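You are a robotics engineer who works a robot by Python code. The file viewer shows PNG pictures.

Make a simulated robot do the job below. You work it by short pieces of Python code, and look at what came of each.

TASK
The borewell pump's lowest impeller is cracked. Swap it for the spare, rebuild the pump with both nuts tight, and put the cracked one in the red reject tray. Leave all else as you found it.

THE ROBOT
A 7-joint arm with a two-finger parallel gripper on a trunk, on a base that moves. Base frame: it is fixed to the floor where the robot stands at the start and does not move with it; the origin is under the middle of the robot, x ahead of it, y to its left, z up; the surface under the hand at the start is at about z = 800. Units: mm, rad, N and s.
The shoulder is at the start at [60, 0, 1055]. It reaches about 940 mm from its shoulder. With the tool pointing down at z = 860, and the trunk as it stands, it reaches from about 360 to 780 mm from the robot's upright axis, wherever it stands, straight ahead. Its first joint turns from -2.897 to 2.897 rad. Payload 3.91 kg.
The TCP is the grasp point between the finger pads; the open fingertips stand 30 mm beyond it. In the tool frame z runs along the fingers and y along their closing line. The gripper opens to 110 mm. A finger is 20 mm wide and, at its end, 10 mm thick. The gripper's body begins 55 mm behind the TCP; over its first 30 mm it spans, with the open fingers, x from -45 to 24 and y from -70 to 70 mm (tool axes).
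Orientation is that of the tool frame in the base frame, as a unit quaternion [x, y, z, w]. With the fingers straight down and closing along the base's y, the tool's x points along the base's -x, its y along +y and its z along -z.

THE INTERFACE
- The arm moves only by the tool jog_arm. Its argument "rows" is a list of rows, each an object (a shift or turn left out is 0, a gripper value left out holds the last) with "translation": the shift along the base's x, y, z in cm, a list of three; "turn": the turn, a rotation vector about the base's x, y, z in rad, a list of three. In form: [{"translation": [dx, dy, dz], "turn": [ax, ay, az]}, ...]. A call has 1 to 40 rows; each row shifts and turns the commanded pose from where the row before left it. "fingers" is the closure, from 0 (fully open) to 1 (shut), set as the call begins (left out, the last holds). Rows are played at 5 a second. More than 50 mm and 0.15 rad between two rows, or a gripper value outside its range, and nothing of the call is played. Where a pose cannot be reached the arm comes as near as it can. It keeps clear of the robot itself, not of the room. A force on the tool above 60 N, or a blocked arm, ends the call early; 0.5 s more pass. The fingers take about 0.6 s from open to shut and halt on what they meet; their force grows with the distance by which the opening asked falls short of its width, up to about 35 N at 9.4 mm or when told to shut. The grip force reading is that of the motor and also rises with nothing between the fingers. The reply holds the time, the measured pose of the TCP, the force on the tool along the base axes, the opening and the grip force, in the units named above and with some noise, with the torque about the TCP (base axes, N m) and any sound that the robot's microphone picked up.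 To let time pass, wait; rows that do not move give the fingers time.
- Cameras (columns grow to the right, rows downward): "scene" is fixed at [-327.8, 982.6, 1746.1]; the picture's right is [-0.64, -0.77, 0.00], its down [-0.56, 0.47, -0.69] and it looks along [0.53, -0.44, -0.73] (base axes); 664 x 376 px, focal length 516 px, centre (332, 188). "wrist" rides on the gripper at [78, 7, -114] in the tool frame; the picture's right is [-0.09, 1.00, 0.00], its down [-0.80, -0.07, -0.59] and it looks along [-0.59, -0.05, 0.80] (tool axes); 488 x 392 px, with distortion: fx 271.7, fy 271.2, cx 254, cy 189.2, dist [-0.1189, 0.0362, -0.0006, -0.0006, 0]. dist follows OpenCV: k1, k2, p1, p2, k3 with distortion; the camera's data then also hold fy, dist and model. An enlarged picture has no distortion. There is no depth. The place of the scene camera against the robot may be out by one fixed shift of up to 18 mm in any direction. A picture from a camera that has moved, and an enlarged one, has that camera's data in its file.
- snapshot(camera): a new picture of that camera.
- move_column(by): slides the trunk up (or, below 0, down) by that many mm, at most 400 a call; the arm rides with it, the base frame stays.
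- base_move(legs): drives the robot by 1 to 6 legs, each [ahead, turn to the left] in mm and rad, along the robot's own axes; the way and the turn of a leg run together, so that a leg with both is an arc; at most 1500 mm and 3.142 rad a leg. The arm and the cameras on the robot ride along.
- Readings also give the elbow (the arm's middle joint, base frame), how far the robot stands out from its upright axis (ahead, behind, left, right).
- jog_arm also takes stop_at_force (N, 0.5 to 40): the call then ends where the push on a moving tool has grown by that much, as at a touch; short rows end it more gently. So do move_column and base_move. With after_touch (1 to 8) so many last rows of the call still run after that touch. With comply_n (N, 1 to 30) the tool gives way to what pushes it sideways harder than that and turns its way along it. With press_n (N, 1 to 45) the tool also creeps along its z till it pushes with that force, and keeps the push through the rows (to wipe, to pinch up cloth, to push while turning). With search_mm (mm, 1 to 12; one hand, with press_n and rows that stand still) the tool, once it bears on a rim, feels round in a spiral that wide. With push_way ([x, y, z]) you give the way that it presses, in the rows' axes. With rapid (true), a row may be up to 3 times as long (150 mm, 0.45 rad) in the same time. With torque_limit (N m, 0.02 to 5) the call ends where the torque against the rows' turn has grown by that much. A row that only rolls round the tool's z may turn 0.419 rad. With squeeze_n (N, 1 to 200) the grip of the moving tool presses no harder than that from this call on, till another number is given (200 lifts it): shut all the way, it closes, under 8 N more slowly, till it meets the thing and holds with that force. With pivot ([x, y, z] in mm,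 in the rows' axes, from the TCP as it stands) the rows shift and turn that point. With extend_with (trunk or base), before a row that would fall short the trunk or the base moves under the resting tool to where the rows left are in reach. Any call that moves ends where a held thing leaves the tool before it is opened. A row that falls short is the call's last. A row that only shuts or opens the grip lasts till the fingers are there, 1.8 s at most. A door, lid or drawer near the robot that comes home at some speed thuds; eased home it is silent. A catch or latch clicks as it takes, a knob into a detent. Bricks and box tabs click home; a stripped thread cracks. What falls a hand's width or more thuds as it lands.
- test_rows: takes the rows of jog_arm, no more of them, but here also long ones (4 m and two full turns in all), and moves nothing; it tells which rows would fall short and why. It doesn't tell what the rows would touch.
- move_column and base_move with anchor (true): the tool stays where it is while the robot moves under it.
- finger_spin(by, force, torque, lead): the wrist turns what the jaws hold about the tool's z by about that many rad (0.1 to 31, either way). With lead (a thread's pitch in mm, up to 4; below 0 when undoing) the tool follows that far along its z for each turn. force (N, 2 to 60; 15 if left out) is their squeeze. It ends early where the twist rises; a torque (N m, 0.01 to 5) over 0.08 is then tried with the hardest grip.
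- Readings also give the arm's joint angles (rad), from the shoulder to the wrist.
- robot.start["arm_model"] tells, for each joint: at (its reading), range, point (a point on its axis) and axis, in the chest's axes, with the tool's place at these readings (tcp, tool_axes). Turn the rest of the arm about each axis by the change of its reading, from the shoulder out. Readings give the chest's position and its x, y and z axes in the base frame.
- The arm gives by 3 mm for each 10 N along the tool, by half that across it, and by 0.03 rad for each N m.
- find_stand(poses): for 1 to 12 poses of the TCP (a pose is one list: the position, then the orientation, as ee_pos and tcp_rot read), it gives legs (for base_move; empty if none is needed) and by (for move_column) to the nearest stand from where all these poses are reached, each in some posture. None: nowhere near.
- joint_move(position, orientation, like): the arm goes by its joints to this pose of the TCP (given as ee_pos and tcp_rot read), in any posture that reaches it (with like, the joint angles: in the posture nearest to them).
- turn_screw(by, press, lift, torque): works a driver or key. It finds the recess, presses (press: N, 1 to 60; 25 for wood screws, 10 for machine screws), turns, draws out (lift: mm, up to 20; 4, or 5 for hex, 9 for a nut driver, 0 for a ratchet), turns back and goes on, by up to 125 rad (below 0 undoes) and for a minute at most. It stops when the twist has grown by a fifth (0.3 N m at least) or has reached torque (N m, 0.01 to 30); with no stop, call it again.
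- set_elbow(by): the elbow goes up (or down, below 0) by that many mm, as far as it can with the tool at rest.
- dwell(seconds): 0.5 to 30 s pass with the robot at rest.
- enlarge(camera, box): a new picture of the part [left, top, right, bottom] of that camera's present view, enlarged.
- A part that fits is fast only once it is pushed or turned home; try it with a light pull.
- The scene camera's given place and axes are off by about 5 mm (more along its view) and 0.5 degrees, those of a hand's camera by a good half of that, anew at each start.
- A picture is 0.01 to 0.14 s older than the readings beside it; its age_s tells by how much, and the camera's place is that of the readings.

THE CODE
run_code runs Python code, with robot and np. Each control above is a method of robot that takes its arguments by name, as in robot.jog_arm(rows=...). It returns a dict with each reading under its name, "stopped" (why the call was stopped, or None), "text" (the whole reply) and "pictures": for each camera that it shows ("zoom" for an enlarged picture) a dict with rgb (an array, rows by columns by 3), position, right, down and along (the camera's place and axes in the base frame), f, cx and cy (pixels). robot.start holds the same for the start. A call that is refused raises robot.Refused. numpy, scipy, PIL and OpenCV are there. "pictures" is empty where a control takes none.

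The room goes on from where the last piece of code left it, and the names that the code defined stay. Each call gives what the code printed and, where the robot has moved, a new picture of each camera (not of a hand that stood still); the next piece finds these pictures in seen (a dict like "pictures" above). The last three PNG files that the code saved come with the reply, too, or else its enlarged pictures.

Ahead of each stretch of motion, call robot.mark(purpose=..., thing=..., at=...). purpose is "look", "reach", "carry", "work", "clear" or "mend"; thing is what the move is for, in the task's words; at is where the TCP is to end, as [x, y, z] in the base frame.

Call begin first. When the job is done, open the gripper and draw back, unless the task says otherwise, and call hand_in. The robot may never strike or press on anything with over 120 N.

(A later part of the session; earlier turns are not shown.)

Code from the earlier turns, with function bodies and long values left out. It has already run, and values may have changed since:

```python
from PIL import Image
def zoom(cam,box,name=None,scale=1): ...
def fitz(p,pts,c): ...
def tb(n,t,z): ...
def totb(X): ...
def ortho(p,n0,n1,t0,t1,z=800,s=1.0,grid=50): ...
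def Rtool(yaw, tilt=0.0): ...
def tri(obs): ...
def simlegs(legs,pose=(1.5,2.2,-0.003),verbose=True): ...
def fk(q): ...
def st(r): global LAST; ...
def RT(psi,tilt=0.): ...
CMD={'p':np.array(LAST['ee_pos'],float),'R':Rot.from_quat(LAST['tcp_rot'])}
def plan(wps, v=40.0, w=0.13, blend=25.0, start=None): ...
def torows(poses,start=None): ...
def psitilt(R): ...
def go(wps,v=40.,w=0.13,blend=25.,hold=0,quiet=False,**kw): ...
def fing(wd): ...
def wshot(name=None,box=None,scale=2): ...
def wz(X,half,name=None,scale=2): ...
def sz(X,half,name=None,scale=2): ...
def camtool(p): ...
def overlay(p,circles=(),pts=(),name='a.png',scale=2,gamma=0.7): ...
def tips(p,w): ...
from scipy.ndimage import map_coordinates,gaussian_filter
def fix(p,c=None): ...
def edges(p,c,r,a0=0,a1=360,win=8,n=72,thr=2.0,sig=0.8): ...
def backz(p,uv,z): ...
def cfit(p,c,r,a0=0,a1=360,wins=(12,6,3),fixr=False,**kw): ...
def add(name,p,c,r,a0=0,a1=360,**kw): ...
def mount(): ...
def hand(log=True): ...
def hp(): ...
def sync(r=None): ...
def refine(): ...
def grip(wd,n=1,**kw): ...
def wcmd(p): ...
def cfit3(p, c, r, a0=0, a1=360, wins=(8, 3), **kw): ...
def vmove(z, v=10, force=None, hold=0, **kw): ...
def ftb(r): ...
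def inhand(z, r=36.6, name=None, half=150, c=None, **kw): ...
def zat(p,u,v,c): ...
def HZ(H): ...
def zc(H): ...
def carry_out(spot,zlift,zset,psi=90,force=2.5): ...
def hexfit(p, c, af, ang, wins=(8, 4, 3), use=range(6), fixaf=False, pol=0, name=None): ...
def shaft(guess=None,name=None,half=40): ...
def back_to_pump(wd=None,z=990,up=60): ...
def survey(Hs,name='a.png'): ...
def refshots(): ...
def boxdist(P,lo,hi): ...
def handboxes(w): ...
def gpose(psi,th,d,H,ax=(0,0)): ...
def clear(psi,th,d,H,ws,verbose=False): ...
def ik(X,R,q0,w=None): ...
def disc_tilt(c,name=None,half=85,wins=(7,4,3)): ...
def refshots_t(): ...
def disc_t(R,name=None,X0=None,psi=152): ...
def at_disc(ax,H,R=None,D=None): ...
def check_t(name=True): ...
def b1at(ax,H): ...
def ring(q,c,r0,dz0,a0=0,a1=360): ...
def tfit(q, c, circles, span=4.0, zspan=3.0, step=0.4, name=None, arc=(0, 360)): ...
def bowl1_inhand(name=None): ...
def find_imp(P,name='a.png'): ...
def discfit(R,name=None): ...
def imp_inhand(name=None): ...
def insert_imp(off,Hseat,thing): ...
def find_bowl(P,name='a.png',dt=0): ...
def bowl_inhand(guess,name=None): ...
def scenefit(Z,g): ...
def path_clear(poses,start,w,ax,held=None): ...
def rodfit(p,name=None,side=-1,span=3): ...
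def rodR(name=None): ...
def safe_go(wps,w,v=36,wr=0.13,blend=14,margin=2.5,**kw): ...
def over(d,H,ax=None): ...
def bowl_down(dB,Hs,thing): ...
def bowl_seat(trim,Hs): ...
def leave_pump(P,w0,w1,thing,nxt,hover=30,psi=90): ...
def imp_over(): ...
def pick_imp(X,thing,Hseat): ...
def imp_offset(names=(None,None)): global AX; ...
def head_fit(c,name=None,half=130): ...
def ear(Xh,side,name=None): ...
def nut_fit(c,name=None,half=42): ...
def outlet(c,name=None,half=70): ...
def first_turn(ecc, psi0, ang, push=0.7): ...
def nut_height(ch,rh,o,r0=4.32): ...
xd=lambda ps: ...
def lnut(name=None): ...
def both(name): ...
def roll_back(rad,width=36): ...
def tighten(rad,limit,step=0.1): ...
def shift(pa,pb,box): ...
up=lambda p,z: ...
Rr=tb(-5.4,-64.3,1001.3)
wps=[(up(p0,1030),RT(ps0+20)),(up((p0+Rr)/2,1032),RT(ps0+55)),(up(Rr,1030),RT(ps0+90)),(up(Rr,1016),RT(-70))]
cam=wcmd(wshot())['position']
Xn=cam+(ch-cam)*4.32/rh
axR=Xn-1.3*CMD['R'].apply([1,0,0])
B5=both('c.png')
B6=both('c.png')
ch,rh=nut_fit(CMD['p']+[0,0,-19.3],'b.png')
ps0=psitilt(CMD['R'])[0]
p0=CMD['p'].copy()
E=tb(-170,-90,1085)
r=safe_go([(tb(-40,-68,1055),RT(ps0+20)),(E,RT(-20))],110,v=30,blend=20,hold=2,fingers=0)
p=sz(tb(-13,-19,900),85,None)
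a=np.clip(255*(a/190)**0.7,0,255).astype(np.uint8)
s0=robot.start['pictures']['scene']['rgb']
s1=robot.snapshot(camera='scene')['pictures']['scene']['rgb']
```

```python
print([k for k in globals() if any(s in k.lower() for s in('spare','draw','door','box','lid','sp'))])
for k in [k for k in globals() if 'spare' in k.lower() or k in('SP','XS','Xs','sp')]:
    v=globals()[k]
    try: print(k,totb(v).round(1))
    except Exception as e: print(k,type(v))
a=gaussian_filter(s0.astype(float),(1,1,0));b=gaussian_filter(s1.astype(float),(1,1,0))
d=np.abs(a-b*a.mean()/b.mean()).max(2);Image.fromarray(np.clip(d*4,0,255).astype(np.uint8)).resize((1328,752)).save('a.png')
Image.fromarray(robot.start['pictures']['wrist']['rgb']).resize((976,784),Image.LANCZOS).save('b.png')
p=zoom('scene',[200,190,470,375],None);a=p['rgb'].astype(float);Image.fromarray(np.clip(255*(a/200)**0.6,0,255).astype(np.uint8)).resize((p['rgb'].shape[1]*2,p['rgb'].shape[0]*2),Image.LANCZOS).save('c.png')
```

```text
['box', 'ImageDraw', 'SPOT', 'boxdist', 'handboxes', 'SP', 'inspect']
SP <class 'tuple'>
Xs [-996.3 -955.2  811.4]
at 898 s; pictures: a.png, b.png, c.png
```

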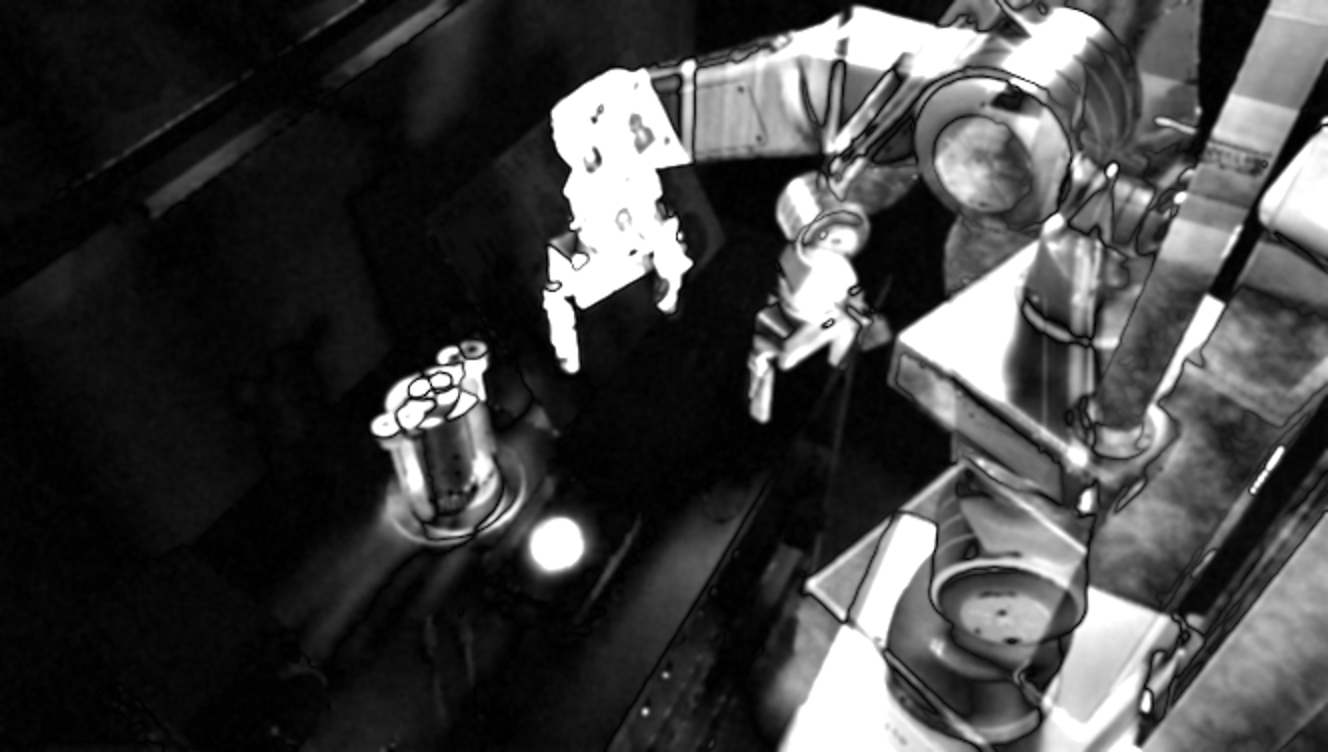

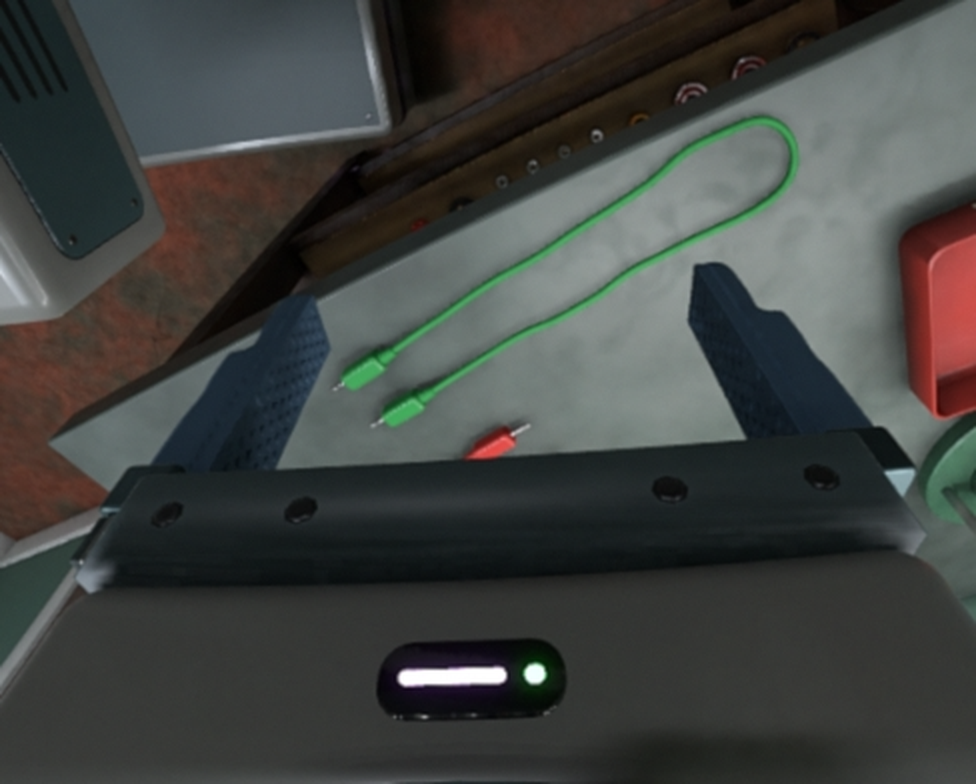

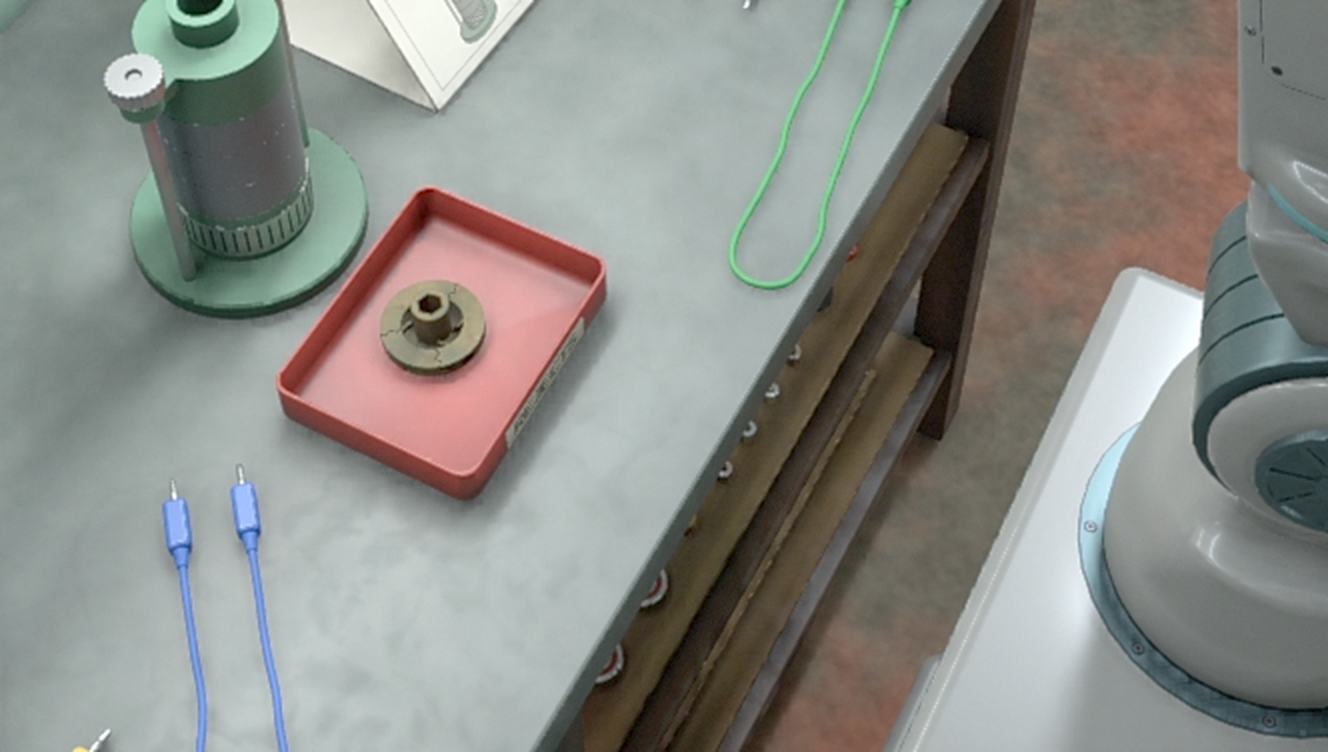

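Request:
hand_in()

```text
Handed in.
```

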